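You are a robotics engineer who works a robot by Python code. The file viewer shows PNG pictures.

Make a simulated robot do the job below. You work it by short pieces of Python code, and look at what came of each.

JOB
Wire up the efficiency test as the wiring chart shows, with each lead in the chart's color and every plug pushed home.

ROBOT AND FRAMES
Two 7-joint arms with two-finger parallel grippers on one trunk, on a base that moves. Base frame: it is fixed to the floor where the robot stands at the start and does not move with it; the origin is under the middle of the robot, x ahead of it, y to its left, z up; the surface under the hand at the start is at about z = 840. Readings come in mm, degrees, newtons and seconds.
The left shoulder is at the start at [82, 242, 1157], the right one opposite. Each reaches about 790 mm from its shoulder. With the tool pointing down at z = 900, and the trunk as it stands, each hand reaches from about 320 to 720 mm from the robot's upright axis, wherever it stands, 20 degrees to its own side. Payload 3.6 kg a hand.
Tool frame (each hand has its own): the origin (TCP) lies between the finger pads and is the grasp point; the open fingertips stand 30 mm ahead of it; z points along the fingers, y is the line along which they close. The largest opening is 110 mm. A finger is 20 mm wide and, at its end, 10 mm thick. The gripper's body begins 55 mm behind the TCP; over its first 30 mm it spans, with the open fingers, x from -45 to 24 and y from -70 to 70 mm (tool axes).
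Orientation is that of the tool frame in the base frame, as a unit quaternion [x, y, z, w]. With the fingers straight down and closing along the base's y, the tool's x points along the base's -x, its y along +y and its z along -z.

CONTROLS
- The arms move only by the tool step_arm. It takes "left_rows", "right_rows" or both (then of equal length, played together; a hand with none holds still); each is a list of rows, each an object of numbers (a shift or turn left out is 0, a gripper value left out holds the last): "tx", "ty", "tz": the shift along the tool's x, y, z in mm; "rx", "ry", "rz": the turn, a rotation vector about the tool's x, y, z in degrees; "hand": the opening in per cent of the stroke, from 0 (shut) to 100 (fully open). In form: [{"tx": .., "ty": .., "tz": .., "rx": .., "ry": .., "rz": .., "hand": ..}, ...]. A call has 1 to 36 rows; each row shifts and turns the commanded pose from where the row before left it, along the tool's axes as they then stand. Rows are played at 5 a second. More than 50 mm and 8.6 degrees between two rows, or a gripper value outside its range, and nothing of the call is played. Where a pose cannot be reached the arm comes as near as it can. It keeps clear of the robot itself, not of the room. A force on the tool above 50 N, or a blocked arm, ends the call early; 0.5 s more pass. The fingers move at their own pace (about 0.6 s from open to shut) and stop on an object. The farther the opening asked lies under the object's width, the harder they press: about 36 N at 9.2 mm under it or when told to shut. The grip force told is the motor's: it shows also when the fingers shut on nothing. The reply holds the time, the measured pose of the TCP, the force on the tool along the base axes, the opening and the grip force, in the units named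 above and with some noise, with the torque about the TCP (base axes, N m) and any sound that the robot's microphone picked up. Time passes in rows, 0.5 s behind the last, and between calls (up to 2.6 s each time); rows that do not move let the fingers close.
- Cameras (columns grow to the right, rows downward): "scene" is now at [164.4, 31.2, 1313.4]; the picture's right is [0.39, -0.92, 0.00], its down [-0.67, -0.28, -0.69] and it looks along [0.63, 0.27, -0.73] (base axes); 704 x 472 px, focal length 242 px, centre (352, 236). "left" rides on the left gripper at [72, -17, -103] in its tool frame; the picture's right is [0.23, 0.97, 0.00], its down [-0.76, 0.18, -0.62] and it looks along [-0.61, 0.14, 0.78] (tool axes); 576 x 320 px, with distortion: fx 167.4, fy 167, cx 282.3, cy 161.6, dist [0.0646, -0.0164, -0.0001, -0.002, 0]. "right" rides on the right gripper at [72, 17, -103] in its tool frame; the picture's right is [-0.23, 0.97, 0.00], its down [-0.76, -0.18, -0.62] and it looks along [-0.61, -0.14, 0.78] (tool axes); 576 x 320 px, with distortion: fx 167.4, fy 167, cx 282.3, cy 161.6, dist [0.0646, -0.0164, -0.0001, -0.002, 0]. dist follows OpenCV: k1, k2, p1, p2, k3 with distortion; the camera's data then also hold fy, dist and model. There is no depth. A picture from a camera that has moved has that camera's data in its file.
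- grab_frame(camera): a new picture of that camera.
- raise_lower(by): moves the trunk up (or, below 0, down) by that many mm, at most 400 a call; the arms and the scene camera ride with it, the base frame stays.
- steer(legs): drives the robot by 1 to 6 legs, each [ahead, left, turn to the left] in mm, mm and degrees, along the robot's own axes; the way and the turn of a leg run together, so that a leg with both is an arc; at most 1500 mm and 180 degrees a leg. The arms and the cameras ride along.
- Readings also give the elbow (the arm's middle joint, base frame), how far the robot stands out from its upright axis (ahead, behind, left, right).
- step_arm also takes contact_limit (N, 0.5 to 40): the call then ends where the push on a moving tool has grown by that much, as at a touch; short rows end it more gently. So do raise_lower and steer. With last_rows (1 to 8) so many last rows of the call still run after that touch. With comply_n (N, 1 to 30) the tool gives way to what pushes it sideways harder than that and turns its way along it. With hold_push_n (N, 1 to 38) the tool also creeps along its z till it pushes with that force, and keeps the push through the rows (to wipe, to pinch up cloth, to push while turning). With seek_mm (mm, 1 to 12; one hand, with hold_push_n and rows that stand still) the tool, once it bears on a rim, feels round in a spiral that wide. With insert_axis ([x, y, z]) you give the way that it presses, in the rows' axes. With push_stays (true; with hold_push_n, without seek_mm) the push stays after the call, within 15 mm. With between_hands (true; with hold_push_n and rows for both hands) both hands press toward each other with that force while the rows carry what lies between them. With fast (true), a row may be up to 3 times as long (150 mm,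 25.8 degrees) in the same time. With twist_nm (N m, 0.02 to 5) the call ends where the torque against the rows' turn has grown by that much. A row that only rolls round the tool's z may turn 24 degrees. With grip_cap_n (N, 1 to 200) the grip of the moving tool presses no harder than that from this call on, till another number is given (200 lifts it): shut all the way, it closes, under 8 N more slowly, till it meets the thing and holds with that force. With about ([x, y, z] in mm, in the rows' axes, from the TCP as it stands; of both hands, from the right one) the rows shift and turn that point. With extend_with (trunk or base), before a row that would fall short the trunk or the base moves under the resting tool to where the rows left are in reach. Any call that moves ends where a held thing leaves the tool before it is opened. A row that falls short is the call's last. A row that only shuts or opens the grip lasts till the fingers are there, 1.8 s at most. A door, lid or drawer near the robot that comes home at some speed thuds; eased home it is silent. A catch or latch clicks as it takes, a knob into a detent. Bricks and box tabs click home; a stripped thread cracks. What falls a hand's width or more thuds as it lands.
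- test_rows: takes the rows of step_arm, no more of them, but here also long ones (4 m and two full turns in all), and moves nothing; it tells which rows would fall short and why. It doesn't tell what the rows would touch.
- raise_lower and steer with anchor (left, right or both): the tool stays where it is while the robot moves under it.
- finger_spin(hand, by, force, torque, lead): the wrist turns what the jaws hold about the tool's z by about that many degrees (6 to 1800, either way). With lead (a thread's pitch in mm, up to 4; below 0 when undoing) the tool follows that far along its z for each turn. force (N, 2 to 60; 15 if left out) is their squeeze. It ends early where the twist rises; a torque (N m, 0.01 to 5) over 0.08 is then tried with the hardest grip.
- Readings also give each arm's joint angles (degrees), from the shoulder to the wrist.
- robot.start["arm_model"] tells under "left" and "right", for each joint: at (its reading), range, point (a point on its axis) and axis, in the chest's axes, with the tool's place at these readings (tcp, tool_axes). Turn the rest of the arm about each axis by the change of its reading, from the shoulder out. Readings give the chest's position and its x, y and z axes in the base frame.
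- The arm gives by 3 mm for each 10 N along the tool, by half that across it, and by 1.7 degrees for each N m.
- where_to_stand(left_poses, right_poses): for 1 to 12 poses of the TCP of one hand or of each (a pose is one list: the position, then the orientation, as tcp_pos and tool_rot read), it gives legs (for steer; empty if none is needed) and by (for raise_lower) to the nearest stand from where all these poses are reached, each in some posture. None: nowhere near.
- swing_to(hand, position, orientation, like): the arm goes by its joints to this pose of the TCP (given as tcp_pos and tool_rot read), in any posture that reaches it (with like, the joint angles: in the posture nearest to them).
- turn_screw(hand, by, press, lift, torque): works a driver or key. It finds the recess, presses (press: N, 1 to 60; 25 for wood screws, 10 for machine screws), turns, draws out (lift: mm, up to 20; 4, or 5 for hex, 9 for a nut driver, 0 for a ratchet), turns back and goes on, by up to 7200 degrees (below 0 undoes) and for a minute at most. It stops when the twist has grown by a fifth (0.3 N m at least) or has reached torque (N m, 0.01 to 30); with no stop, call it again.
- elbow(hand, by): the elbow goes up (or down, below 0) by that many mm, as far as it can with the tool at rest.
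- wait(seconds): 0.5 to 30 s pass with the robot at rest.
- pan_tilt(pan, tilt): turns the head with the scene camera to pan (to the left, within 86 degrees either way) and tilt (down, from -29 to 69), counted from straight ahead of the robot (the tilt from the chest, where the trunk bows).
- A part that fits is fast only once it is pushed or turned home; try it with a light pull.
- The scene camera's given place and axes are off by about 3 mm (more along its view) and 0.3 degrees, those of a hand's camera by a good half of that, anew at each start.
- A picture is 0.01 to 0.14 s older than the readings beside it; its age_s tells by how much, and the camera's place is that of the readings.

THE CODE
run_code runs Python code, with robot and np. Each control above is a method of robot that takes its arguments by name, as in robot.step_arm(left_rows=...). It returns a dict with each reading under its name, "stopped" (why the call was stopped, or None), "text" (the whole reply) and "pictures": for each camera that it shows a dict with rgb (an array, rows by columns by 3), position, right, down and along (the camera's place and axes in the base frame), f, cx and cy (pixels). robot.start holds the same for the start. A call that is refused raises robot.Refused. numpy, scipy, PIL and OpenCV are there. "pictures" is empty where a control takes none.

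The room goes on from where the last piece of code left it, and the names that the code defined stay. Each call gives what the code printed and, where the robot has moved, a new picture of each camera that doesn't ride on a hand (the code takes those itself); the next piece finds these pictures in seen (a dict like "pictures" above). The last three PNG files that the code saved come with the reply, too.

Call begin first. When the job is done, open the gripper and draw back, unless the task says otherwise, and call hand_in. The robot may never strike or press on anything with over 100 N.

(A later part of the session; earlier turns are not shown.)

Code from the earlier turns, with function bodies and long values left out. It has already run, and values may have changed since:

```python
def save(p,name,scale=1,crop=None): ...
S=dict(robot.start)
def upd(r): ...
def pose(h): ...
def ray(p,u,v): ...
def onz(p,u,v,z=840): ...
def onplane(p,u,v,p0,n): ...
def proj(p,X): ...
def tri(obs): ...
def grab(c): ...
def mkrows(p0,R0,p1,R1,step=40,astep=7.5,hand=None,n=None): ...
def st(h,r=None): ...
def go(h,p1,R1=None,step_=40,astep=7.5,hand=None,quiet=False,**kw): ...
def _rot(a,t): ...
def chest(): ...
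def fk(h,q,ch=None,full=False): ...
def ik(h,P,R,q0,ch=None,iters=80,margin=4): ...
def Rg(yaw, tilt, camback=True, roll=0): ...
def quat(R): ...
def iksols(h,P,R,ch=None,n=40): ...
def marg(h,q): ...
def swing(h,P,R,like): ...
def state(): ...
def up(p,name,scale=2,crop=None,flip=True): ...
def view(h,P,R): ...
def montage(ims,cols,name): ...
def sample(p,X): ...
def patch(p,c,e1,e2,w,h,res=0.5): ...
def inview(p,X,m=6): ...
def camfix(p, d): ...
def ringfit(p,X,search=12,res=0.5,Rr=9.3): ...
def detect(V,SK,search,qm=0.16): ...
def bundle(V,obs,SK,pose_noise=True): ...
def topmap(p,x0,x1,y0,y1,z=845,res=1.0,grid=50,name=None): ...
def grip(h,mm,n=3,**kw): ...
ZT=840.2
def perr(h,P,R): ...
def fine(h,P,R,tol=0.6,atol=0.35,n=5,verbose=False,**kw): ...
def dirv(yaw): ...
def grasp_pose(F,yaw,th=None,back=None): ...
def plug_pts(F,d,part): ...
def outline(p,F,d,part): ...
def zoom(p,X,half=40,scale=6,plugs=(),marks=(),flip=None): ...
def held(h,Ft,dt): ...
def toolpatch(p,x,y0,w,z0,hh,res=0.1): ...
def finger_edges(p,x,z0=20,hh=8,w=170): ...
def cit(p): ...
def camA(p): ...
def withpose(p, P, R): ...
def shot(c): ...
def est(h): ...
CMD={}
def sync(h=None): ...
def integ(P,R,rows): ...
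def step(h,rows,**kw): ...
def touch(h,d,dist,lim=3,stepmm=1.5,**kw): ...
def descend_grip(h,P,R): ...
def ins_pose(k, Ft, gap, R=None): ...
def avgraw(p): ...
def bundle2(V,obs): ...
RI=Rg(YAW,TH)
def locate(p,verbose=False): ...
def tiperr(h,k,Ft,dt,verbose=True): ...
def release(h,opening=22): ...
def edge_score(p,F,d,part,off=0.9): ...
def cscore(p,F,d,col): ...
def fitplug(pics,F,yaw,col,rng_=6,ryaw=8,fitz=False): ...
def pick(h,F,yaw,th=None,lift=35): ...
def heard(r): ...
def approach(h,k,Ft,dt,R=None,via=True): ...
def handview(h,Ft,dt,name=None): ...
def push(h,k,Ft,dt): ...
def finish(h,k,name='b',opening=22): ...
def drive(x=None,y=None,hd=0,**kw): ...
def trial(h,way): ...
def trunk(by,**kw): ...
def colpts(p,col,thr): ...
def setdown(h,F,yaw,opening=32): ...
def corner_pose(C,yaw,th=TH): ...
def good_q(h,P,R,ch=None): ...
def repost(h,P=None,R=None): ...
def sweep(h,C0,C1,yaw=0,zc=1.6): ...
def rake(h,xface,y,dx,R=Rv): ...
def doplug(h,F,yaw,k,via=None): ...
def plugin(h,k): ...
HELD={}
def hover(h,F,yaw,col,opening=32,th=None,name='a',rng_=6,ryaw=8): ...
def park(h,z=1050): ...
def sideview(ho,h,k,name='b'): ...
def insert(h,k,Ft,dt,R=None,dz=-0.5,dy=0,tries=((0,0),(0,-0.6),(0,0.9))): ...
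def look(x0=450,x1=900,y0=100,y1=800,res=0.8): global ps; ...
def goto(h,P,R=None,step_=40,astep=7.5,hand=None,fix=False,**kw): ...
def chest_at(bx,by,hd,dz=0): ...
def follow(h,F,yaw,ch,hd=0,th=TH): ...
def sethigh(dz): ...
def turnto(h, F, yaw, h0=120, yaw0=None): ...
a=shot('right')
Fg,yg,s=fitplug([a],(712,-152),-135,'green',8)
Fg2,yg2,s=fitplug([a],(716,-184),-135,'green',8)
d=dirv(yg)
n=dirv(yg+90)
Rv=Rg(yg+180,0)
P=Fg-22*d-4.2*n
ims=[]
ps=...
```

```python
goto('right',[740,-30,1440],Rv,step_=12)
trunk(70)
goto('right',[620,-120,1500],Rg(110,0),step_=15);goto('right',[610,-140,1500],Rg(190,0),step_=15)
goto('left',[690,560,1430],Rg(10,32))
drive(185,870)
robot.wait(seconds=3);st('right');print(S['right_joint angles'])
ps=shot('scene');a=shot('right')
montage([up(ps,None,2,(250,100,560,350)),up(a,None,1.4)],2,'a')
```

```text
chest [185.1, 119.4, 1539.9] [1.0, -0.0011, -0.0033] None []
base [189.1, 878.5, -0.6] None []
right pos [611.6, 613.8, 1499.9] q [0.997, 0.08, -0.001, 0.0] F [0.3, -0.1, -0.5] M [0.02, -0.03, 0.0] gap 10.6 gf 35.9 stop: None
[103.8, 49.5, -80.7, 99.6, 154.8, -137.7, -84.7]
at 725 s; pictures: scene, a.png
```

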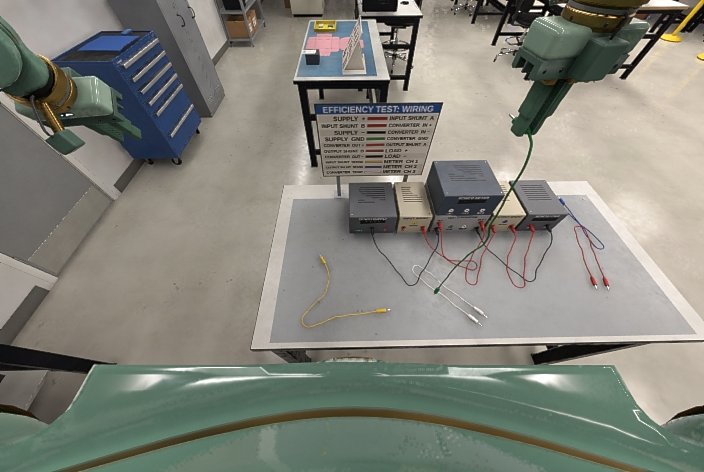

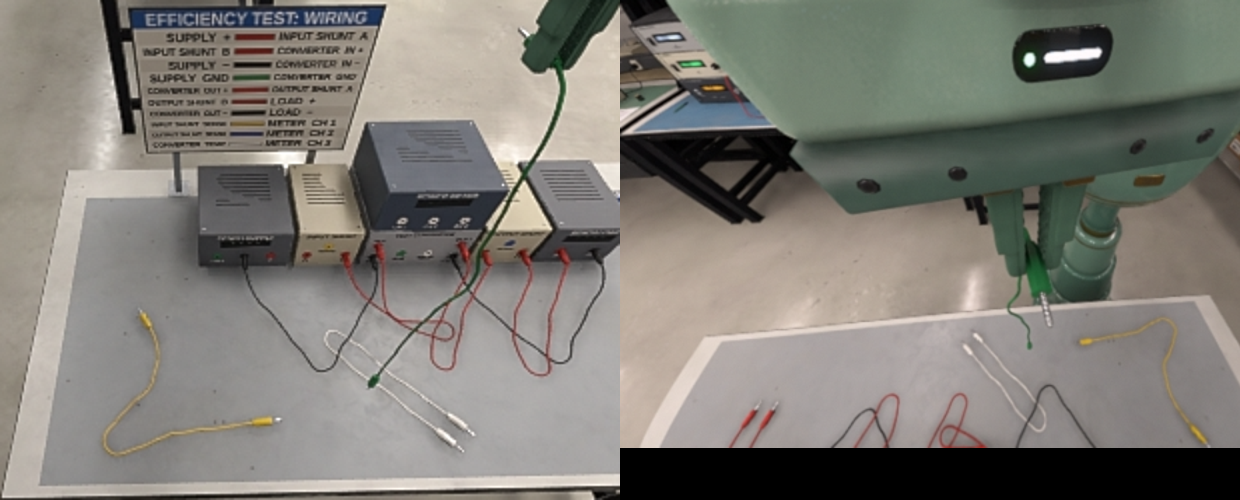

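```python
Xh,e=tri([(ps,436.5,291),(a,282.9,72)]);print(Xh,e)
off=Xh-CMD['right'][0];print(off)
land=np.array([560,590.]);P0=np.r_[land-off[:2],1500]
goto('right',P0,step_=10)
dz=(Xh[2]-22-ZT)  # tip to bench
print(dz)
trunk(-dz+3)
z0=CMD['right'][0][2];Rl=CMD['right'][1]
goto('right',[P0[0],P0[1]+30,z0-15],Rl,step_=6)
goto('right',[P0[0]+10,P0[1]+100,z0-65],Rl,step_=10)
goto('right',[P0[0]+25,P0[1]+220,z0-180],Rl,step_=15)
ps1=shot('scene')
trunk(-100)
goto('right',[680,880,CMD['right'][0][2]-20],Rl,step_=15)
sethigh(60)
ps=shot('scene');st('right');print(S['right_joint angles'])
montage([up(ps1,None,1),up(ps,None,1)],2,'a')
```

```text
[561.67 611.17 962.64] [array([-0.32, -0.15]), array([0.25, 0.16])]
[ -50.12   -2.31 -537.03]
100.44197240190408
chest [193.4, 878.3, 1438.0] [0.9998, -0.01, -0.0146] None []
chest [204.0, 877.5, 1341.1] [0.9989, -0.01, -0.045] None []
chest [231.7, 878.3, 1220.6] [0.9928, -0.0099, -0.1191] None []
right pos [677.9, 880.2, 981.2] q [0.997, 0.08, -0.001, 0.0] F [-0.8, 0.5, 0.9] M [-0.01, 0.0, -0.01] gap 10.6 gf 35.5 stop: None
[86.1, 7.9, -83.4, 79.9, 116.1, -113.9, -81.1]
at 743 s; pictures: scene, a.png
```

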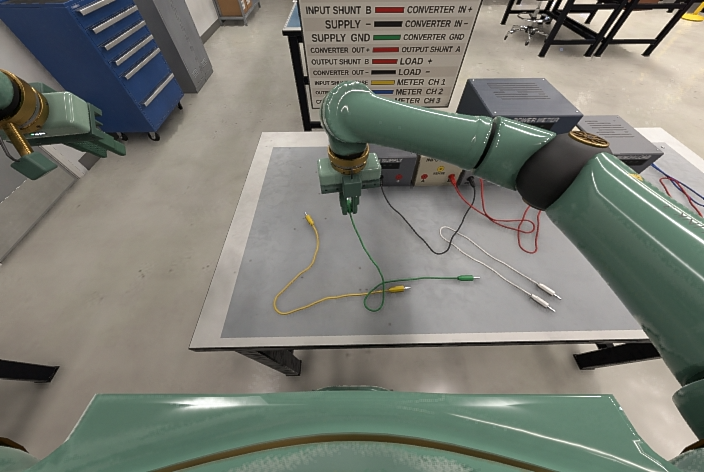

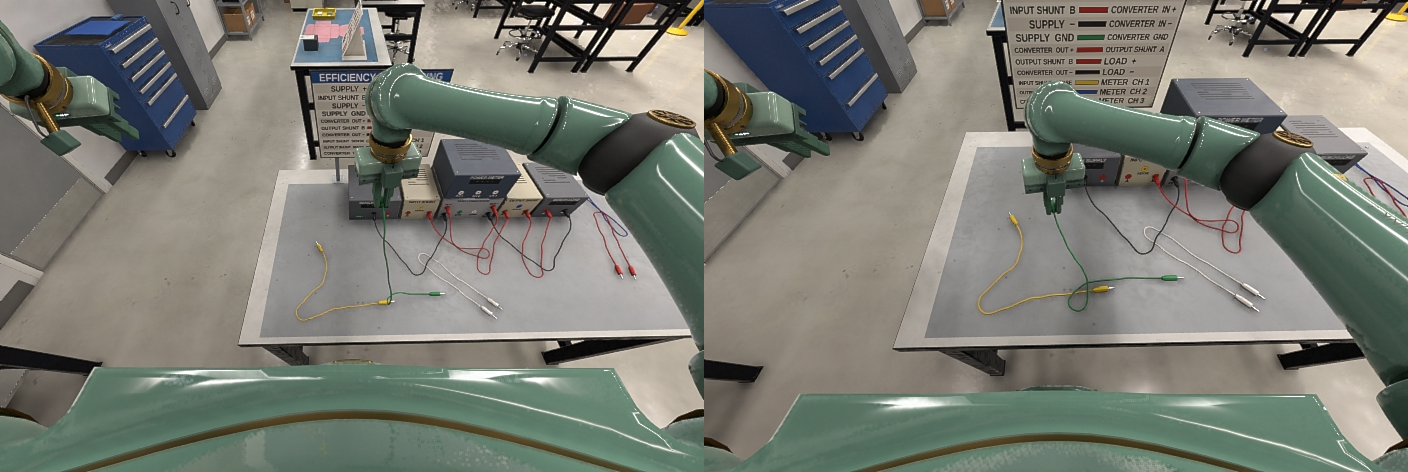

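```python
goto('right',[640,800,1190],Rl,step_=15)
drive(189,935)
goto('right',[740,880,1130],Rl,step_=12)
ps1=shot('scene')
goto('right',[770,900,1080],Rl,step_=12)
sethigh(0)
goto('right',[780,915,960],Rl,step_=12)
ps=shot('scene');st('right');print(S['right_joint angles'])
montage([up(ps1,None,2,(250,120,600,350)),up(ps,None,2,(250,120,600,350))],2,'a')
```

```text
base [189.7, 933.4, -0.5] None []
chest [250.6, 933.5, 1161.8] [0.9853, -0.0097, -0.1705] None []
right pos [778.1, 915.8, 958.9] q [0.997, 0.081, -0.002, 0.001] F [-0.3, -0.2, 1.2] M [-0.01, 0.02, 0.01] gap 10.6 gf 35.7 stop: None
[89.4, 0.8, -70.7, 55.6, 113.6, -123.8, -95.3]
at 757 s; pictures: scene, a.png
```

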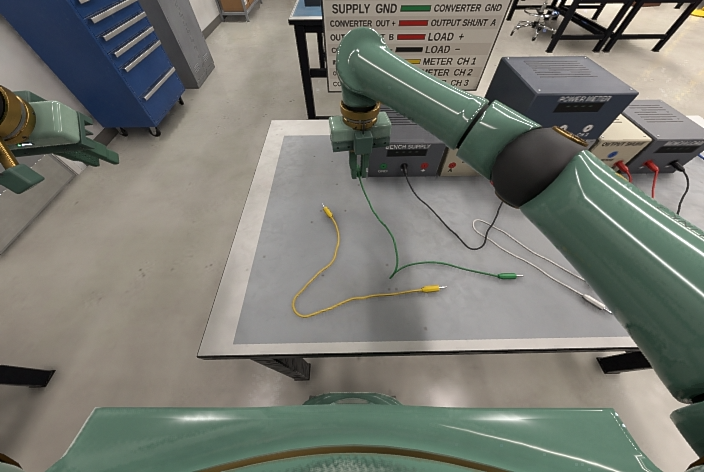

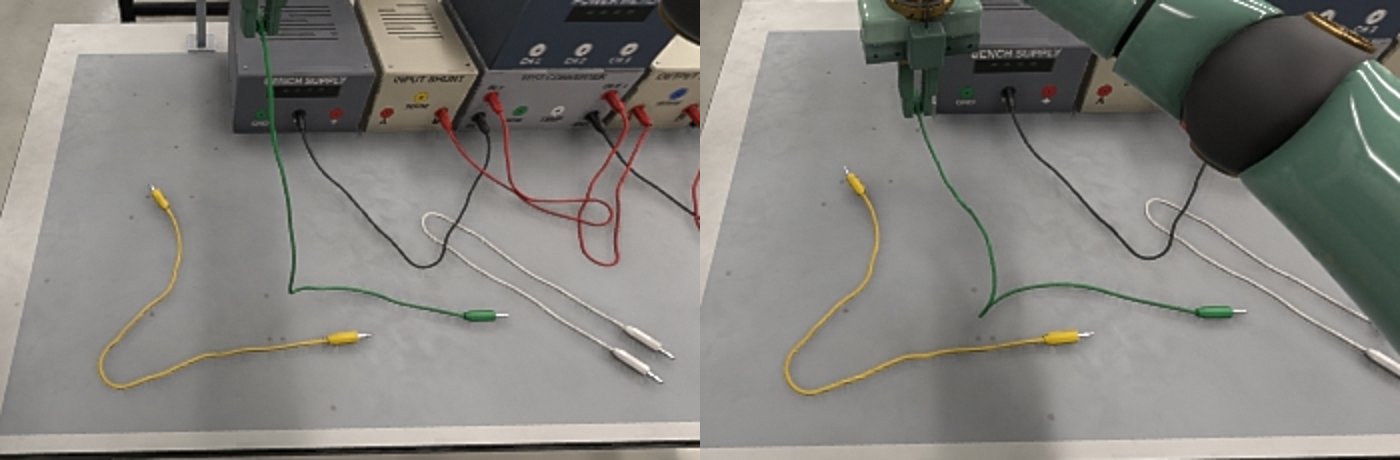

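```python
goto('right',[735,1030,925],Rl,step_=10)
ps1=shot('scene')
goto('right',[770,935,895],Rl,step_=10)
goto('right',[772,920,877],Rl,step_=8,contact_limit=4)
touch('right',[0,0,-1],10,lim=2.5,stepmm=1);grip('right',30,3)
goto('right',CMD['right'][0]+[-10,0,100],Rl,step_=15)
goto('right',[720,700,1030],Rg(90,10));park('right')
look(450,900,450,1100)
```

```text
at 778 s; pictures: scene, c.png
```

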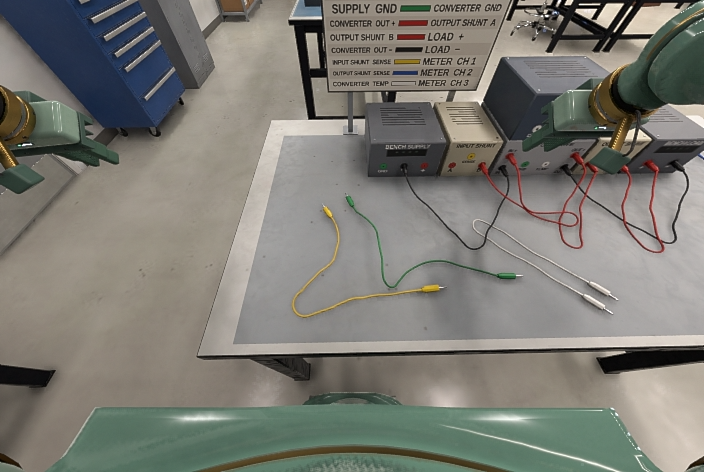

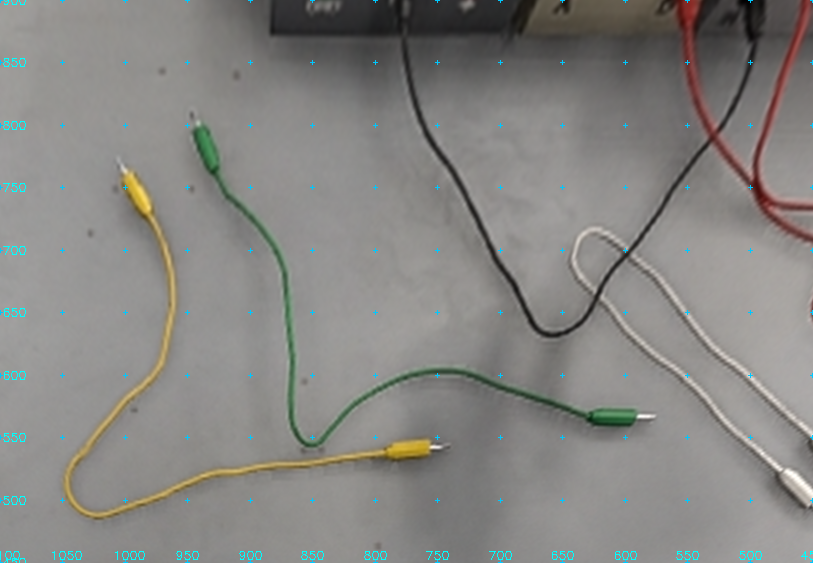

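```python
drive(185,640);park('left')
F,yaw,sc=hover('left',(797,941),20,'green')
ok=False
if sc>3.3: ok=doplug('left',F,yaw,'sG',via=[([775,860,930],Rg(5,32))])
print(ok)
if ok: park('left');look(450,900,350,1000)
```

```text
base [184.6, 638.1, 0.0] None []
plug [797 941] 20 -> [794.35 941.04 845.8 ] 21.1 score 3.1 [60.4, 45.6, -54.5, 103.4, 69.3, -106.5, 100.2]
False
at 785 s; pictures: scene, a.png
```

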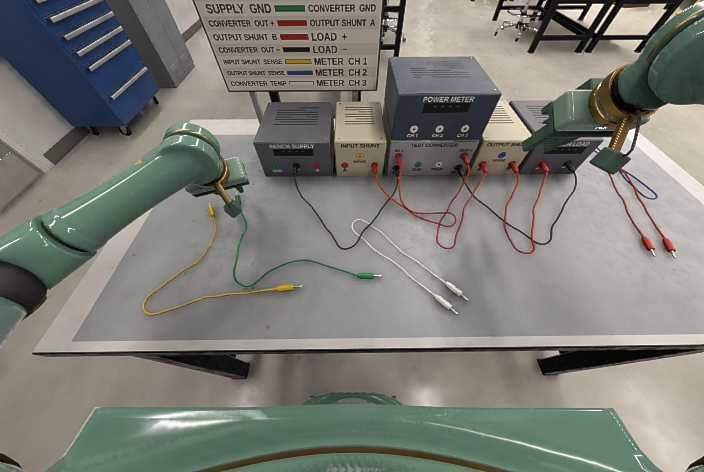

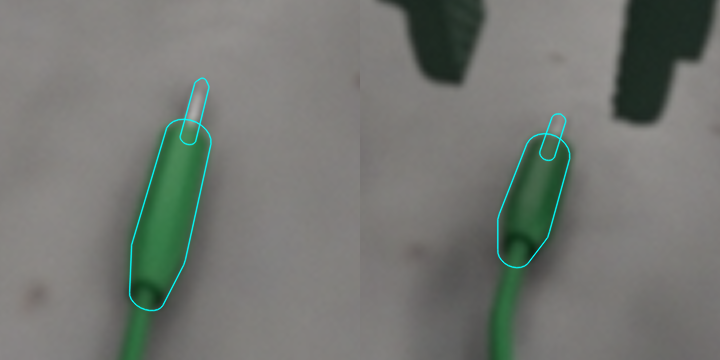

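```python
ok=doplug('left',F,yaw,'sG',via=[([775,860,930],Rg(5,32))])
print(ok)
if ok: park('left');look(450,900,350,1000)
```

```text
left pos [768.7, 930.2, 871.5] q [-0.177, 0.945, 0.051, 0.271] F [0.7, 0.4, 2.1] M [0.03, -0.02, 0.03] gap 10.7 gf 35.7 stop: None
touch offset [ 1.09 -0.39  0.03] Ft [-10.88   0.    36.47]
aligned [-0.    0.25 -0.26] gap 3.9 | entry depth 6.5 [-0.    0.04  0.79] [-2.9, 0.5, -2.4] False []
  d 9.4 F 2.5;  d 11.8 F 3.7;  d 13.3 F 6.5;  d 16.1 F 8.5;  d 18.4 F 7.9 heard: snap;  d 18.5 F 13.8;  d 18.9 F 18.7;
sG snap True depth 18.9 [-0.    0.15  0.82] [-18.7, 1.2, 0.4] None
True
at 814 s; pictures: scene, b.png, c.png
```

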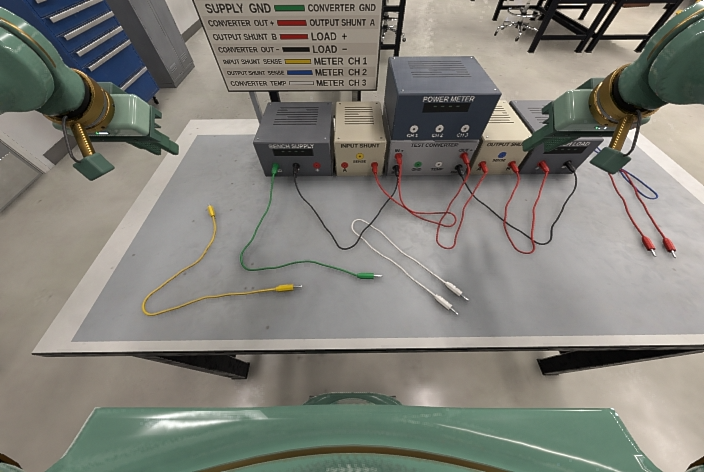

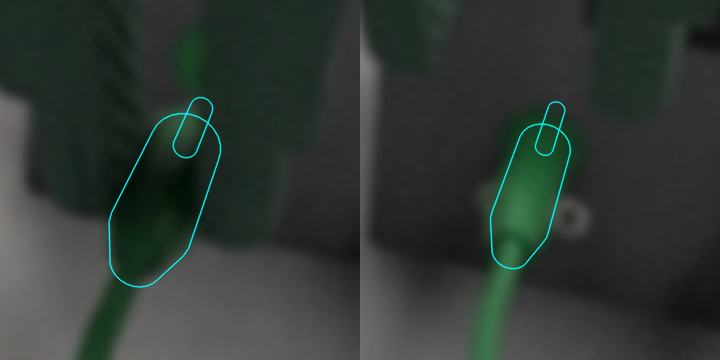

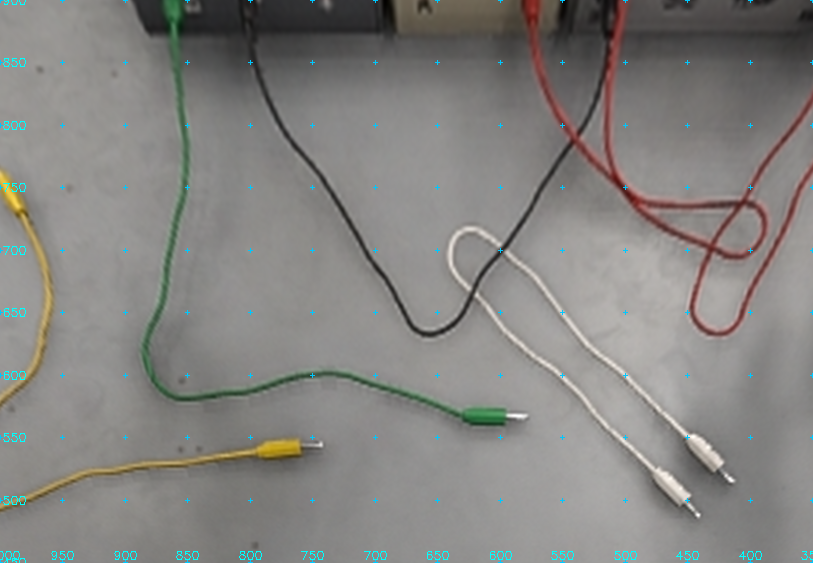

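```python
drive(180,380)
turnto('left',(567,594),-90)
F,yaw,sc=hover('left',(567,594),-90,'green')
ok=False
if sc>2.9: ok=doplug('left',F,yaw,'cG',via=[([640,520,945],Rg(-60,32)),([740,465,950],Rg(-5,32))])
print(ok)
if ok: park('left');look(450,900,300,950)
```

```text
base [180.6, 380.1, -0.1] None []
plug [567 594] -90 -> [565.64 593.94 845.8 ] -91.2 score 3.1 [58.9, 74.2, -63.5, 122.9, 119.2, -74.2, -30.3]
left pos [565.4, 622.2, 871.1] q [0.686, 0.674, -0.196, 0.191] F [0.8, 0.4, 1.4] M [0.01, -0.05, 0.04] gap 11.2 gf 36.0 stop: None
touch offset [-0.04  0.21 -0.02] Ft [-11.98   0.    36.95]
aligned [ 0.   -0.45 -0.03] gap 4.3 | entry depth 6.4 [ 0.   -0.18  0.19] [-1.2, 1.0, -1.3] False []
  d 9.7 F 2.5;  d 12.7 F 2.0;  d 13.6 F 5.7;  d 15.1 F 8.8;  d 17.7 F 7.3;  d 19.4 F 8.8 heard: snap;  d 19.3 F 12.0;  d 19.5 F 17.5;
cG snap True depth 19.5 [-0.    0.01  0.32] [-17.5, 3.4, -1.3] None
True
at 857 s; pictures: scene, a.png, b.png, c.png
```

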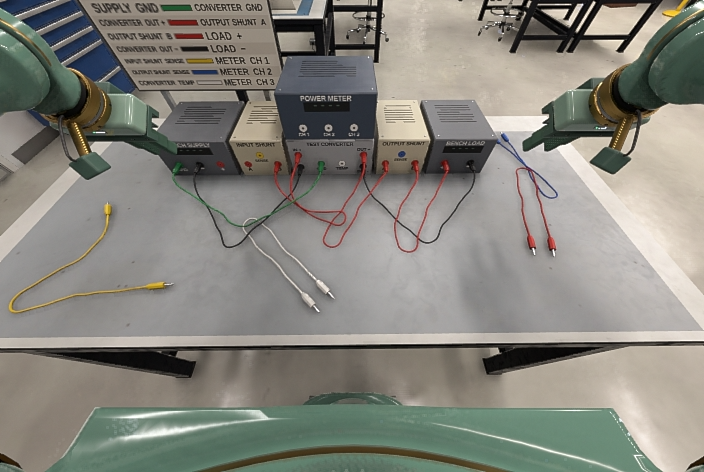

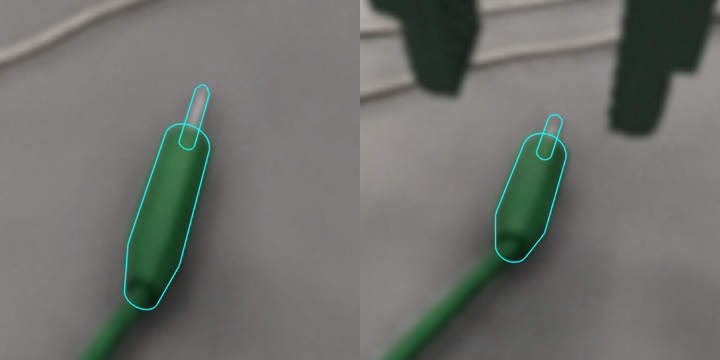

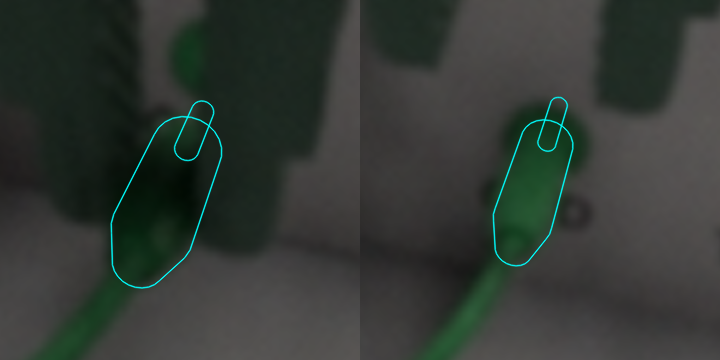

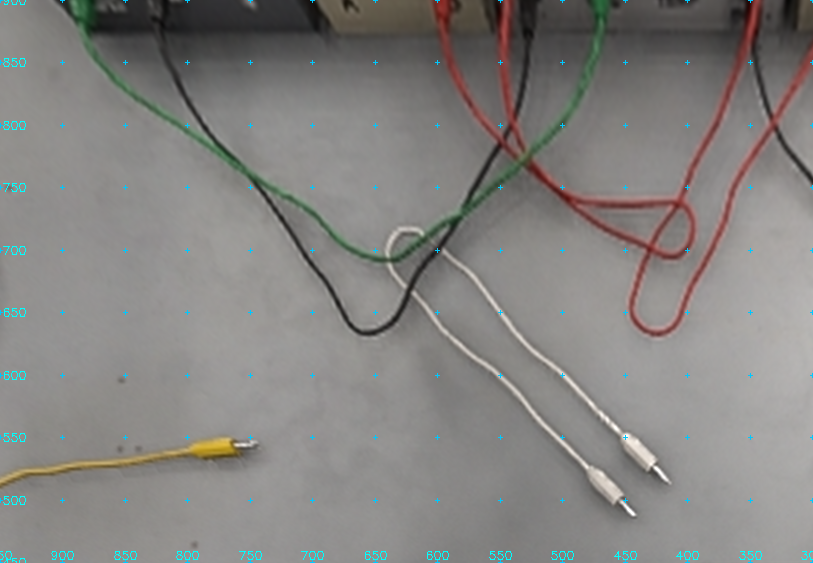

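```python
drive(200,190);sethigh(110)
look(450,1100,-300,150,res=0.9)
```

```text
base [197.2, 187.7, -0.4] None []
chest [231.0, 190.0, 1269.2] [0.9964, -0.0037, -0.0844] None []
at 862 s; pictures: scene, c.png
```

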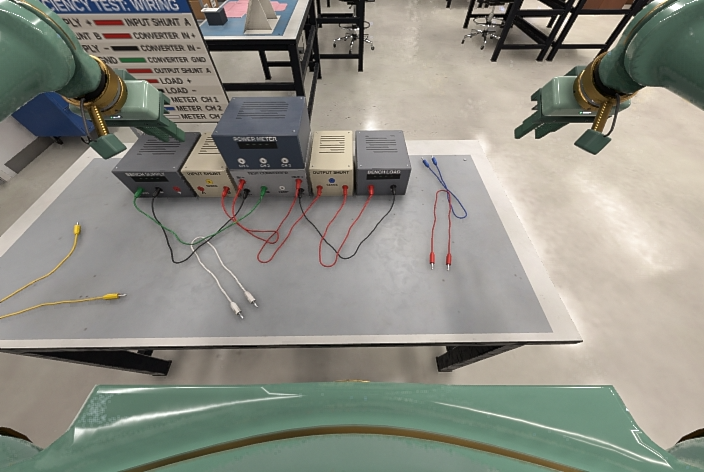

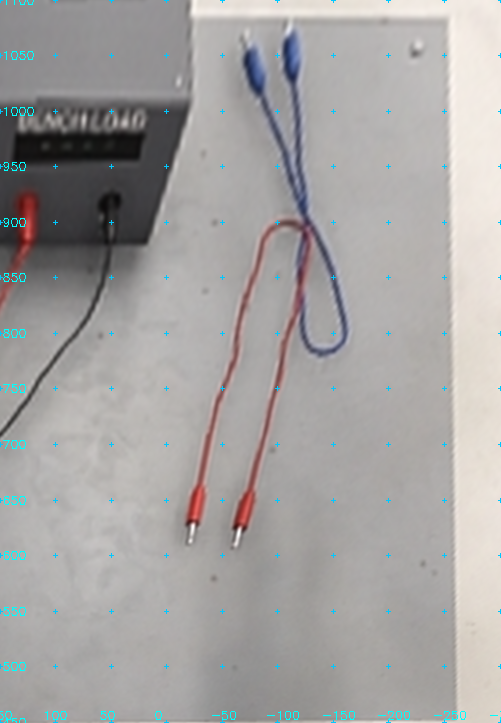

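```python
print(turnto('right',(626,-66),166))
F,yaw,sc=hover('right',(626,-66),166,'red')
if sc>3.3:
    HELD['right']=pick('right',F,yaw)
    ok=8<S['right_finger_gap']<13 and goto('right',[660,-70,1000],Rg(140,32),step_=15) and goto('right',[700,-70,1200],Rg(90,32),step_=15)
    print(ok)
    if ok: trunk(150);ps=shot('scene');u,v=proj(ps,np.array([750,-70,950.]));up(ps,'c',3,(int(u-90),int(v-130),int(u+90),int(v+100)))
```

```text
True
plug [626 -66] 166 -> [621.43 -63.81 845.8 ] 163.7 score 5.2 [71.7, 35.4, -89.1, 63.5, 138.9, -114.8, -99.2]
right pos [649.9, -73.6, 871.3] q [0.951, -0.139, -0.273, -0.04] F [0.9, 0.7, 0.7] M [0.0, 0.05, 0.01] gap 10.8 gf 36.1 stop: None
touch offset [ 0.4   0.07 -0.03] Ft [-11.97   0.    37.07]
True
chest [206.2, 189.2, 1420.3] [0.9998, -0.0037, -0.0188] None []
at 889 s; pictures: scene, a.png, c.png
```

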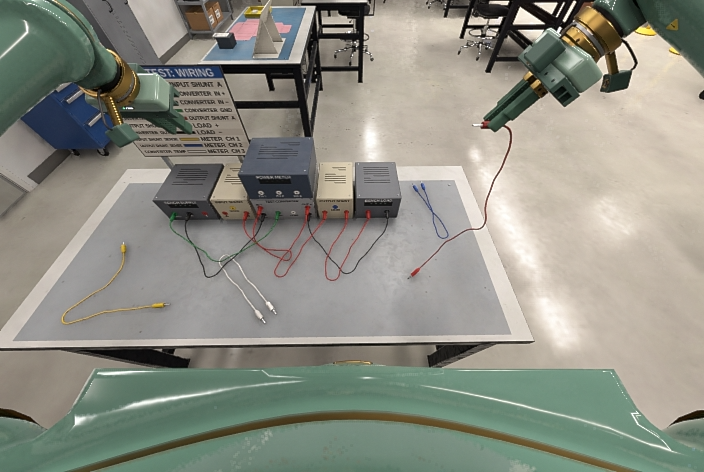

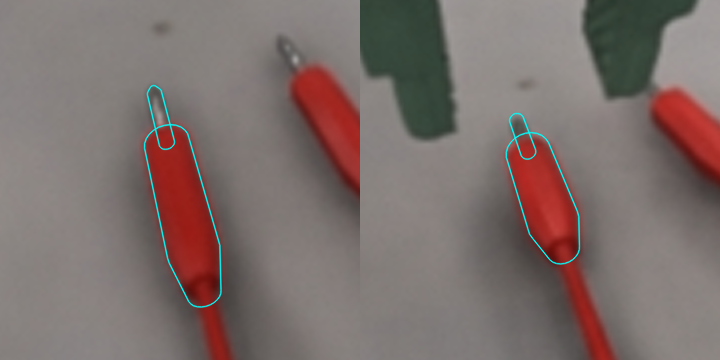

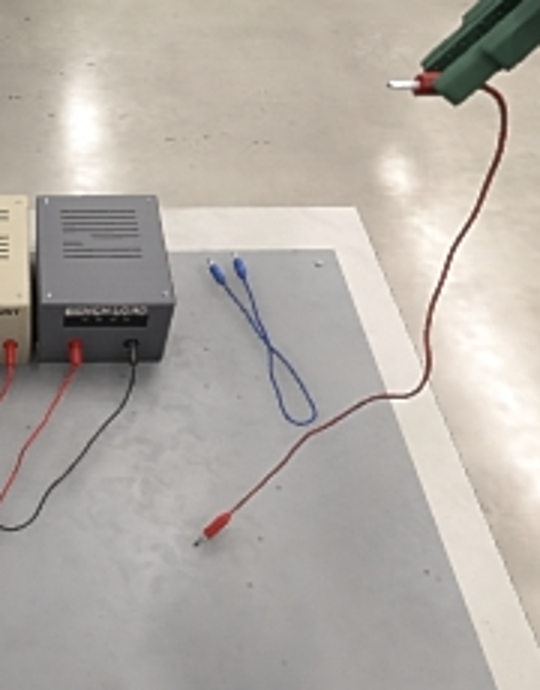

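```python
trunk(125)
goto('right',[620,-90,1500],Rg(80,32),step_=15)
drive(185,780)
robot.wait(seconds=3);st('right');print(S['right_joint angles'])
ps=shot('scene')
im=ps['rgb'];up(ps,'a',3,(280,100,560,350))
```

```text
chest [200.9, 189.1, 1543.3] [1.0, -0.0037, -0.0033] None []
base [189.4, 774.7, -0.7] None []
right pos [607.9, 494.2, 1501.5] q [-0.614, 0.74, 0.177, 0.21] F [-0.2, -0.4, -0.3] M [0.01, 0.02, 0.0] gap 10.8 gf 35.7 stop: None
[83.8, 64.5, -59.4, 102.1, 149.3, -110.0, -2.3]
at 902 s; pictures: scene, a.png
```

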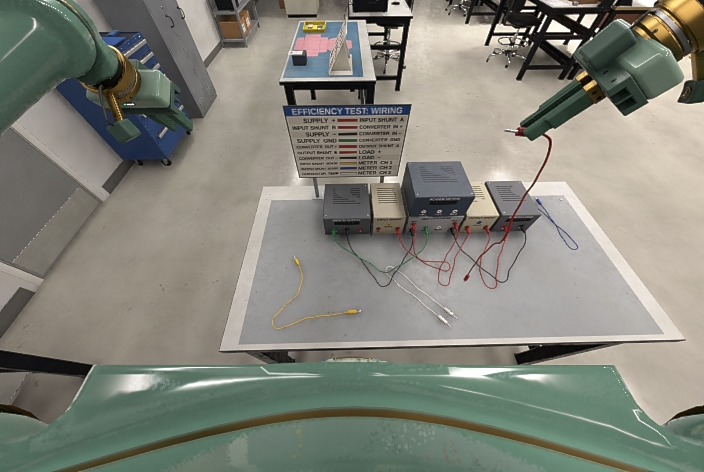

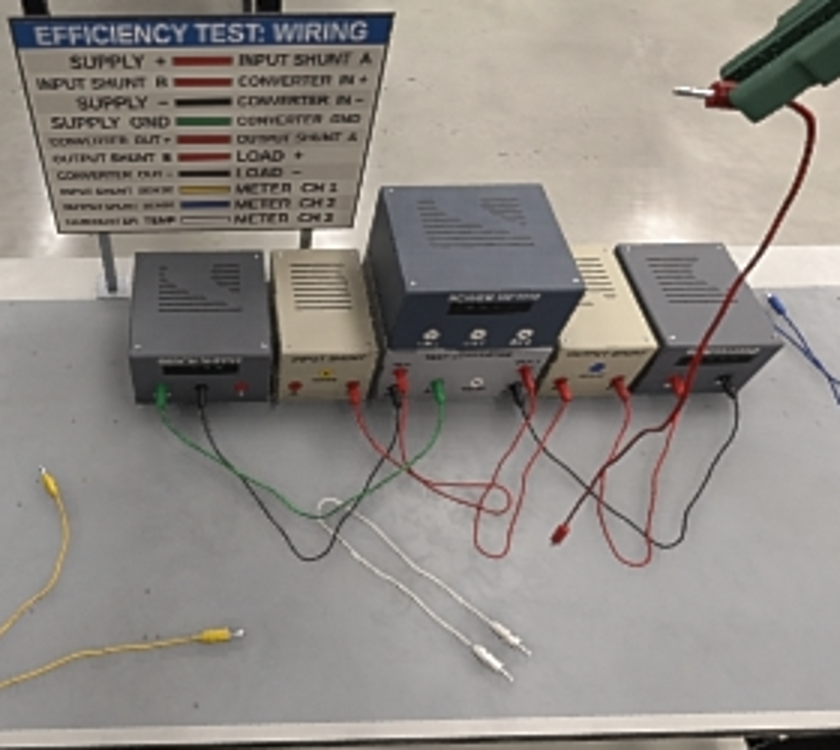

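```python
Xh=onz(ps,466.5,278,955);off=Xh-CMD['right'][0];print(Xh,off)
P0=np.r_[np.array([555,585.])-off[:2],1500];Rl=Rg(80,32)
goto('right',P0,Rl,step_=10);robot.wait(seconds=2)
trunk(-90)
z0=CMD['right'][0][2]
goto('right',[P0[0],P0[1]+30,z0-15],Rl,step_=6)
goto('right',[P0[0]+10,P0[1]+110,z0-70],Rl,step_=10)
goto('right',[P0[0]+30,P0[1]+230,z0-190],Rl,step_=15)
ps1=shot('scene')
goto('right',[690,880,CMD['right'][0][2]],Rg(40,32),step_=15)
trunk(-110)
goto('right',[750,830,CMD['right'][0][2]],Rg(10,32),step_=15)
sethigh(60)
ps=shot('scene');st('right');print(S['right_joint angles'])
montage([up(ps1,None,2,(250,120,600,350)),up(ps,None,2,(250,120,600,350))],2,'a')
```

```text
[610.1 395.  955. ] [   2.83  -98.22 -546.47]
chest [193.4, 777.5, 1455.0] [0.9998, -0.0137, -0.0117] None []
chest [205.4, 776.3, 1343.2] [0.9989, -0.0136, -0.0443] None []
chest [233.6, 776.4, 1222.3] [0.9928, -0.0136, -0.1189] None []
right pos [749.3, 828.0, 987.6] q [-0.082, 0.958, 0.024, 0.274] F [0.1, -0.7, -0.8] M [0.0, 0.0, -0.02] gap 10.8 gf 35.8 stop: None
[59.4, -5.3, -53.2, 81.7, 55.3, -115.1, 83.8]
at 932 s; pictures: scene, a.png
```

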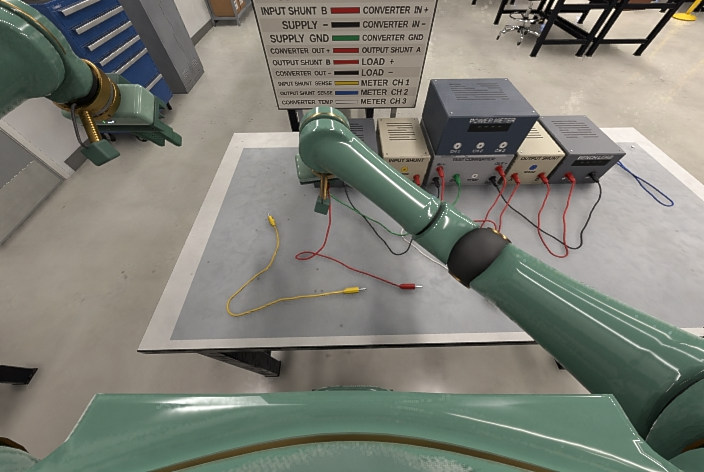

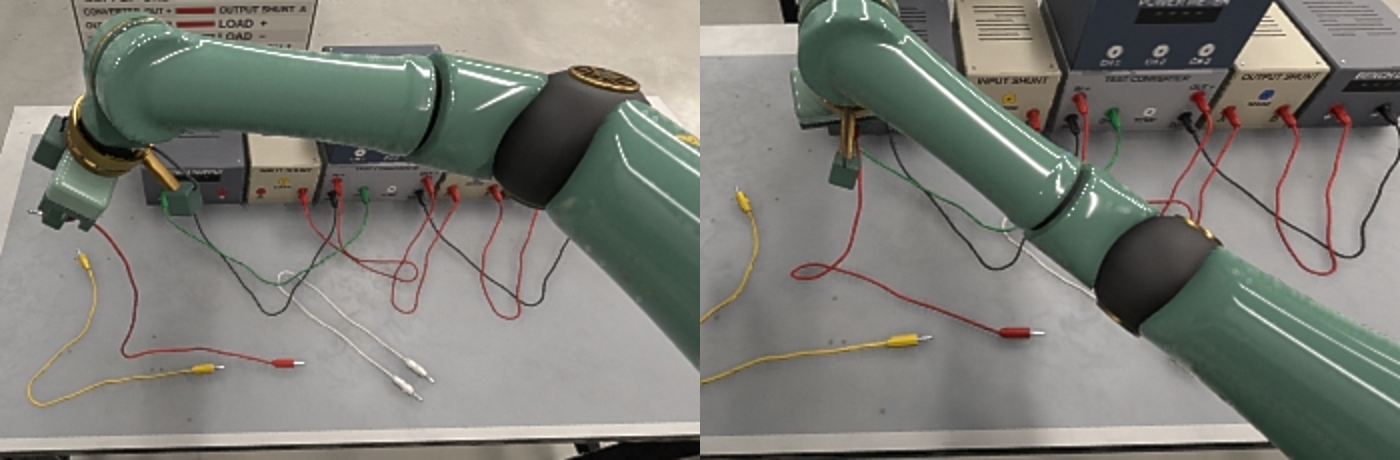

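```python
goto('right',[760,760,1010],Rg(0,32),step_=15)
sethigh(0);drive(185,830)
ok=goto('right',[770,735,945],RI,step_=15) and plugin('right','sP');print(ok)
if ok: park('right');look(450,900,400,1050)
```

```text
chest [250.4, 776.6, 1162.6] [0.9852, -0.0135, -0.1708] None []
base [182.7, 832.9, 0.2] None []
aligned [ 0.   -0.07  0.01] gap 3.1 | entry depth 6.8 [ 0.   -0.09  0.77] [0.5, 0.2, -1.6] True []
  d 9.0 F 2.4;  d 11.6 F 2.0;  d 13.4 F 5.8;  d 15.3 F 9.9;  d 17.3 F 7.8;  d 19.3 F 9.9 heard: snap;  d 19.3 F 13.7;  d 19.2 F 18.7;
sP snap True depth 19.2 [ 0.   -0.15  0.89] [-18.7, -1.9, -3.6] None
True
goto off [ 1.61 -3.87 -0.47]
at 964 s; pictures: scene, b.png, c.png
```

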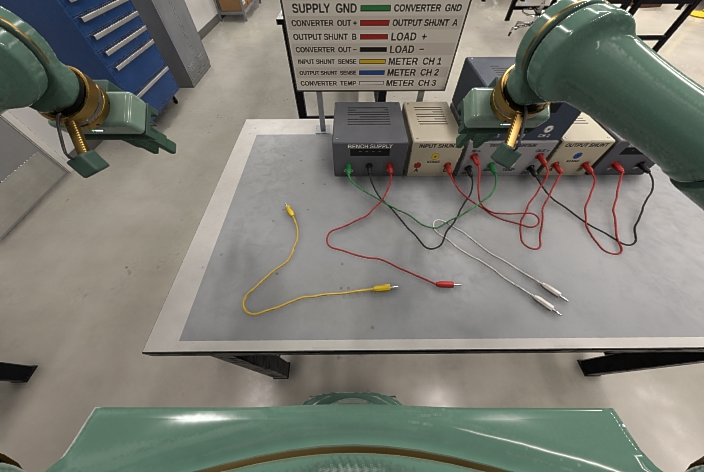

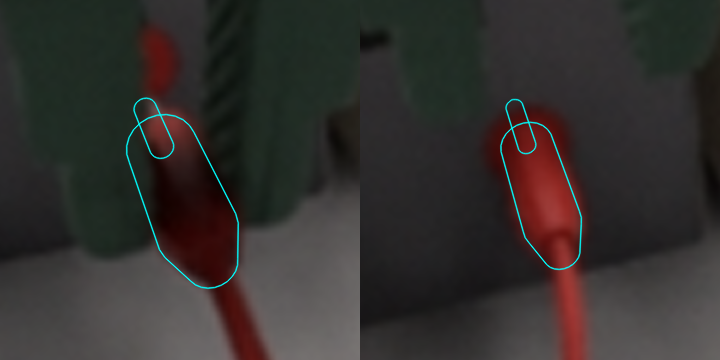

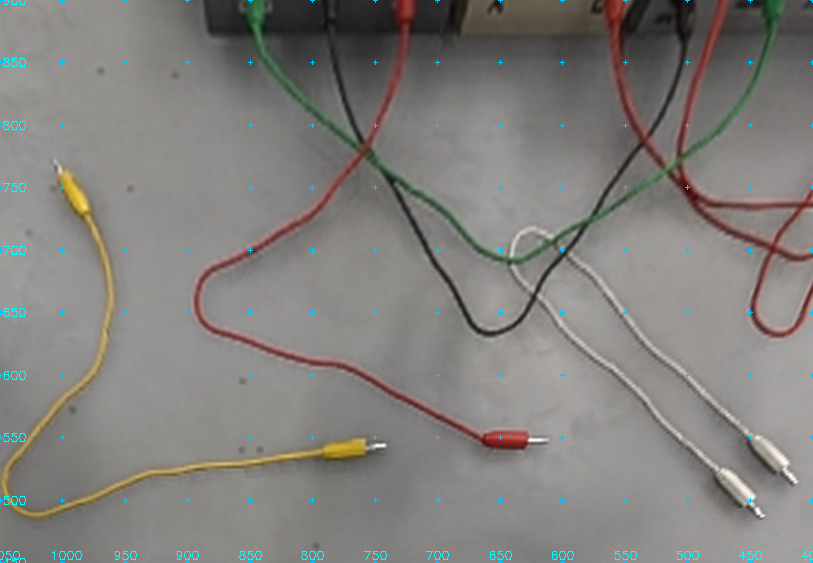

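```python
print(S['right_joint angles']);park('right');repost('right')
drive(180,450)
turnto('left',(548,627),-90)
F,yaw,sc=hover('left',(548,627),-90,'red')
ok=False
if sc>3.2: ok=doplug('left',F,yaw,'iA',via=[([630,560,945],Rg(-60,32)),([740,640,950],Rg(-5,32))])
print(ok)
if ok: park('left');look(450,900,300,1050)
```

```text
[85.2, 46.6, -62.3, 111.9, 96.2, -113.2, 93.8]
target [ 83.08  68.54 -60.06 114.41  98.52 -98.59  73.08] path box [ 720.86  480.89 1050.  ] [ 722.7  482.8 1053.2]
right pos [721.7, 482.9, 1050.1] q [0.001, 0.962, 0.001, 0.274] F [0.1, -0.3, -0.3] M [0.0, -0.02, 0.03] gap 22.1 gf 0.1 stop: None
[81.1, 68.1, -57.4, 114.3, 98.8, -100.0, 73.4]
base [183.1, 450.3, 0.3] None []
plug [548 627] -90 -> [547.49 628.26 845.8 ] -91.7 score 4.2 [40.2, 66.4, -43.1, 129.0, 113.1, -83.4, -18.1]
left pos [549.3, 656.2, 869.9] q [0.688, 0.67, -0.199, 0.193] F [0.7, -0.3, 2.1] M [0.03, -0.02, 0.03] gap 10.8 gf 36.2 stop: None
touch offset [ 1.79  0.74 -0.63] Ft [-12.51   0.    36.84]
aligned [-0.    0.24  0.12] gap 4.7 | entry depth 7.4 [ 0.   -0.41  1.28] [-2.4, 1.0, -3.0] False []
  d 9.5 F 2.1;  d 12.8 F 2.1;  d 13.7 F 5.0;  d 15.4 F 9.8;  d 16.7 F 9.4;  d 18.8 F 8.6 heard: snap;  d 20.7 F 10.9;  d 20.7 F 12.8;  d 20.5 F 15.6;  d 20.5 F 19.4;
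iA snap True depth 20.5 [ 0.01 -0.94  1.23] [-19.4, 1.3, -3.9] None
True
at 1012 s; pictures: scene, a.png, b.png, c.png
```

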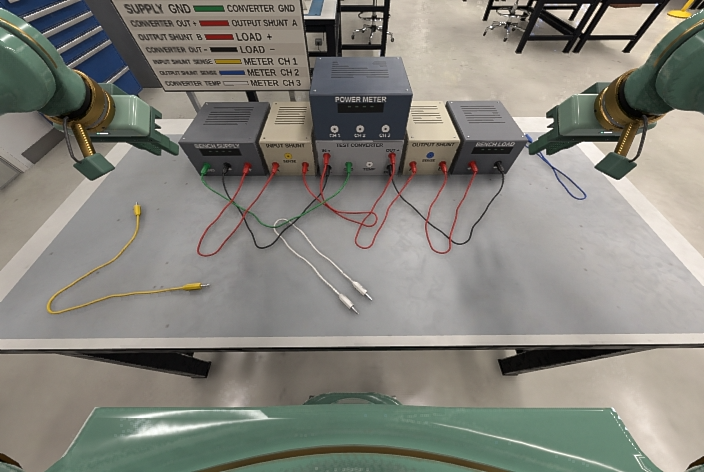

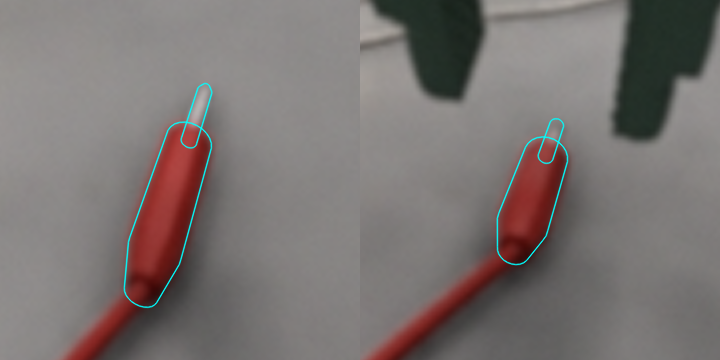

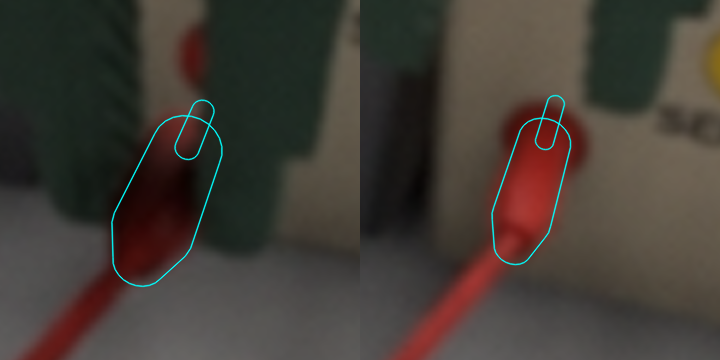

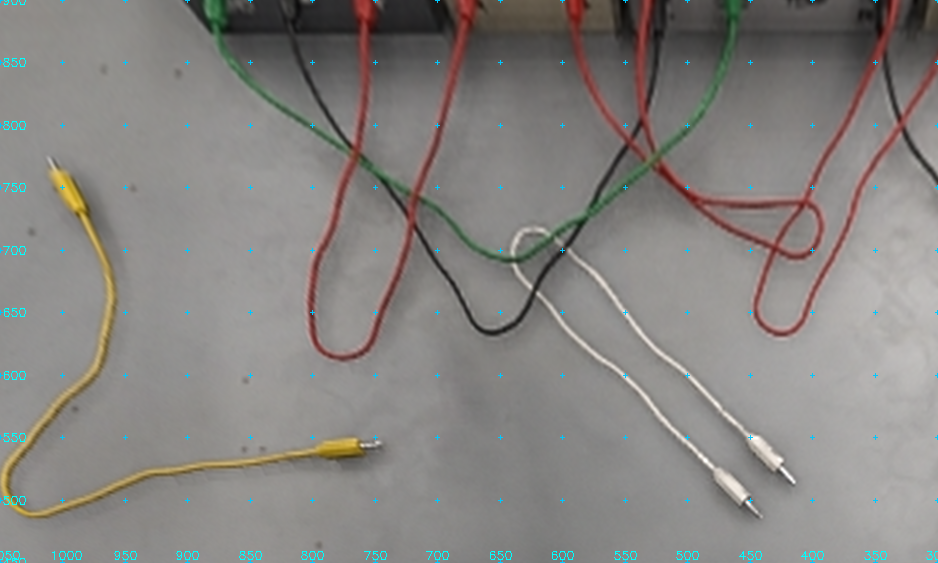

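```python
for dz in(0,60,110):
    for by in(230,300,380):
        b=follow('left',(527,427),-139,chest_at(175,by,0,dz));c=follow('left',(877,406),0,chest_at(175,by,0,dz))
        print(dz,by,b and (round(b[0]),b[2].round()),c and round(c[0]))
drive(178,280);sethigh(60)
turnto('left',(527,427),-139)
F,yaw,sc=hover('left',(527,427),-139,'white')
```

```text
0 230 (13, array([ 421.,  717., 1053.])) 52
0 300 (17, array([ 449.,  741., 1012.])) 42
0 380 (22, array([474., 753., 974.])) 28
60 230 (22, array([ 413.,  700., 1092.])) 46
60 300 (27, array([ 442.,  733., 1073.])) 36
60 380 (31, array([ 466.,  754., 1046.])) 21
110 230 (28, array([ 413.,  682., 1132.])) None
110 300 (32, array([ 433.,  714., 1109.])) 27
110 380 (37, array([ 451.,  738., 1085.])) None
base [179.6, 280.5, 0.1] None []
chest [222.1, 280.5, 1221.6] [0.993, 0.0023, -0.1183] None []
plug [527 427] -139 -> [523.26 424.16 845.8 ] -135.2 score 3.9 [63.3, 48.4, -75.9, 106.4, 126.7, -95.8, -54.4]
at 1026 s; pictures: scene, a.png
```

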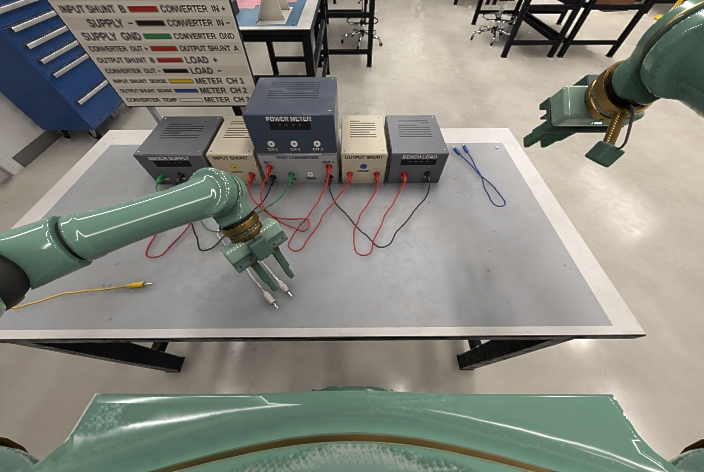

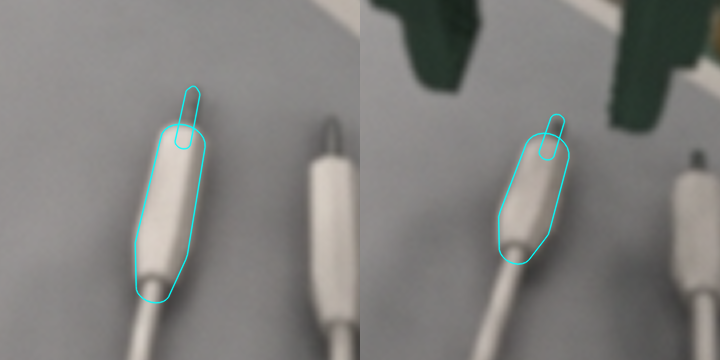

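```python
HELD['left']=pick('left',F,yaw)
ok=8<S['left_finger_gap']<13 and goto('left',[560,350,960],Rg(-90,32),step_=20) and goto('left',[680,380,1020],Rg(-15,32),step_=20)
if ok:
    sethigh(0)
    ok=goto('left',[760,406,955],RI,step_=20) and plugin('left','cT')
print(ok)
if ok: park('left');look(450,900,200,850)
```

```text
left pos [543.3, 444.1, 871.4] q [0.889, 0.365, -0.256, 0.106] F [0.4, 1.0, 1.0] M [0.01, 0.01, -0.05] gap 10.6 gf 35.7 stop: None
touch offset [-1.08  0.03  0.42] Ft [-10.72   0.    36.88]
chest [239.3, 280.2, 1159.2] [0.9851, 0.0023, -0.1722] None []
aligned [ 0.   -0.45  0.16] gap 4.7 | entry depth 6.0 [ 0.   -0.29  0.72] [-1.2, -0.2, 0.6] False []
  d 8.5 F 3.9;  d 11.6 F 3.0;  d 13.4 F 5.2;  d 14.8 F 9.9;  d 15.6 F 10.6;  d 18.7 F 8.6 heard: snap;  d 19.2 F 8.7;  d 19.4 F 12.7;  d 19.7 F 17.8;
cT snap True depth 19.7 [-0.    0.02  0.8 ] [-17.8, 2.4, 2.3] None
True
at 1066 s; pictures: scene, b.png, c.png
```

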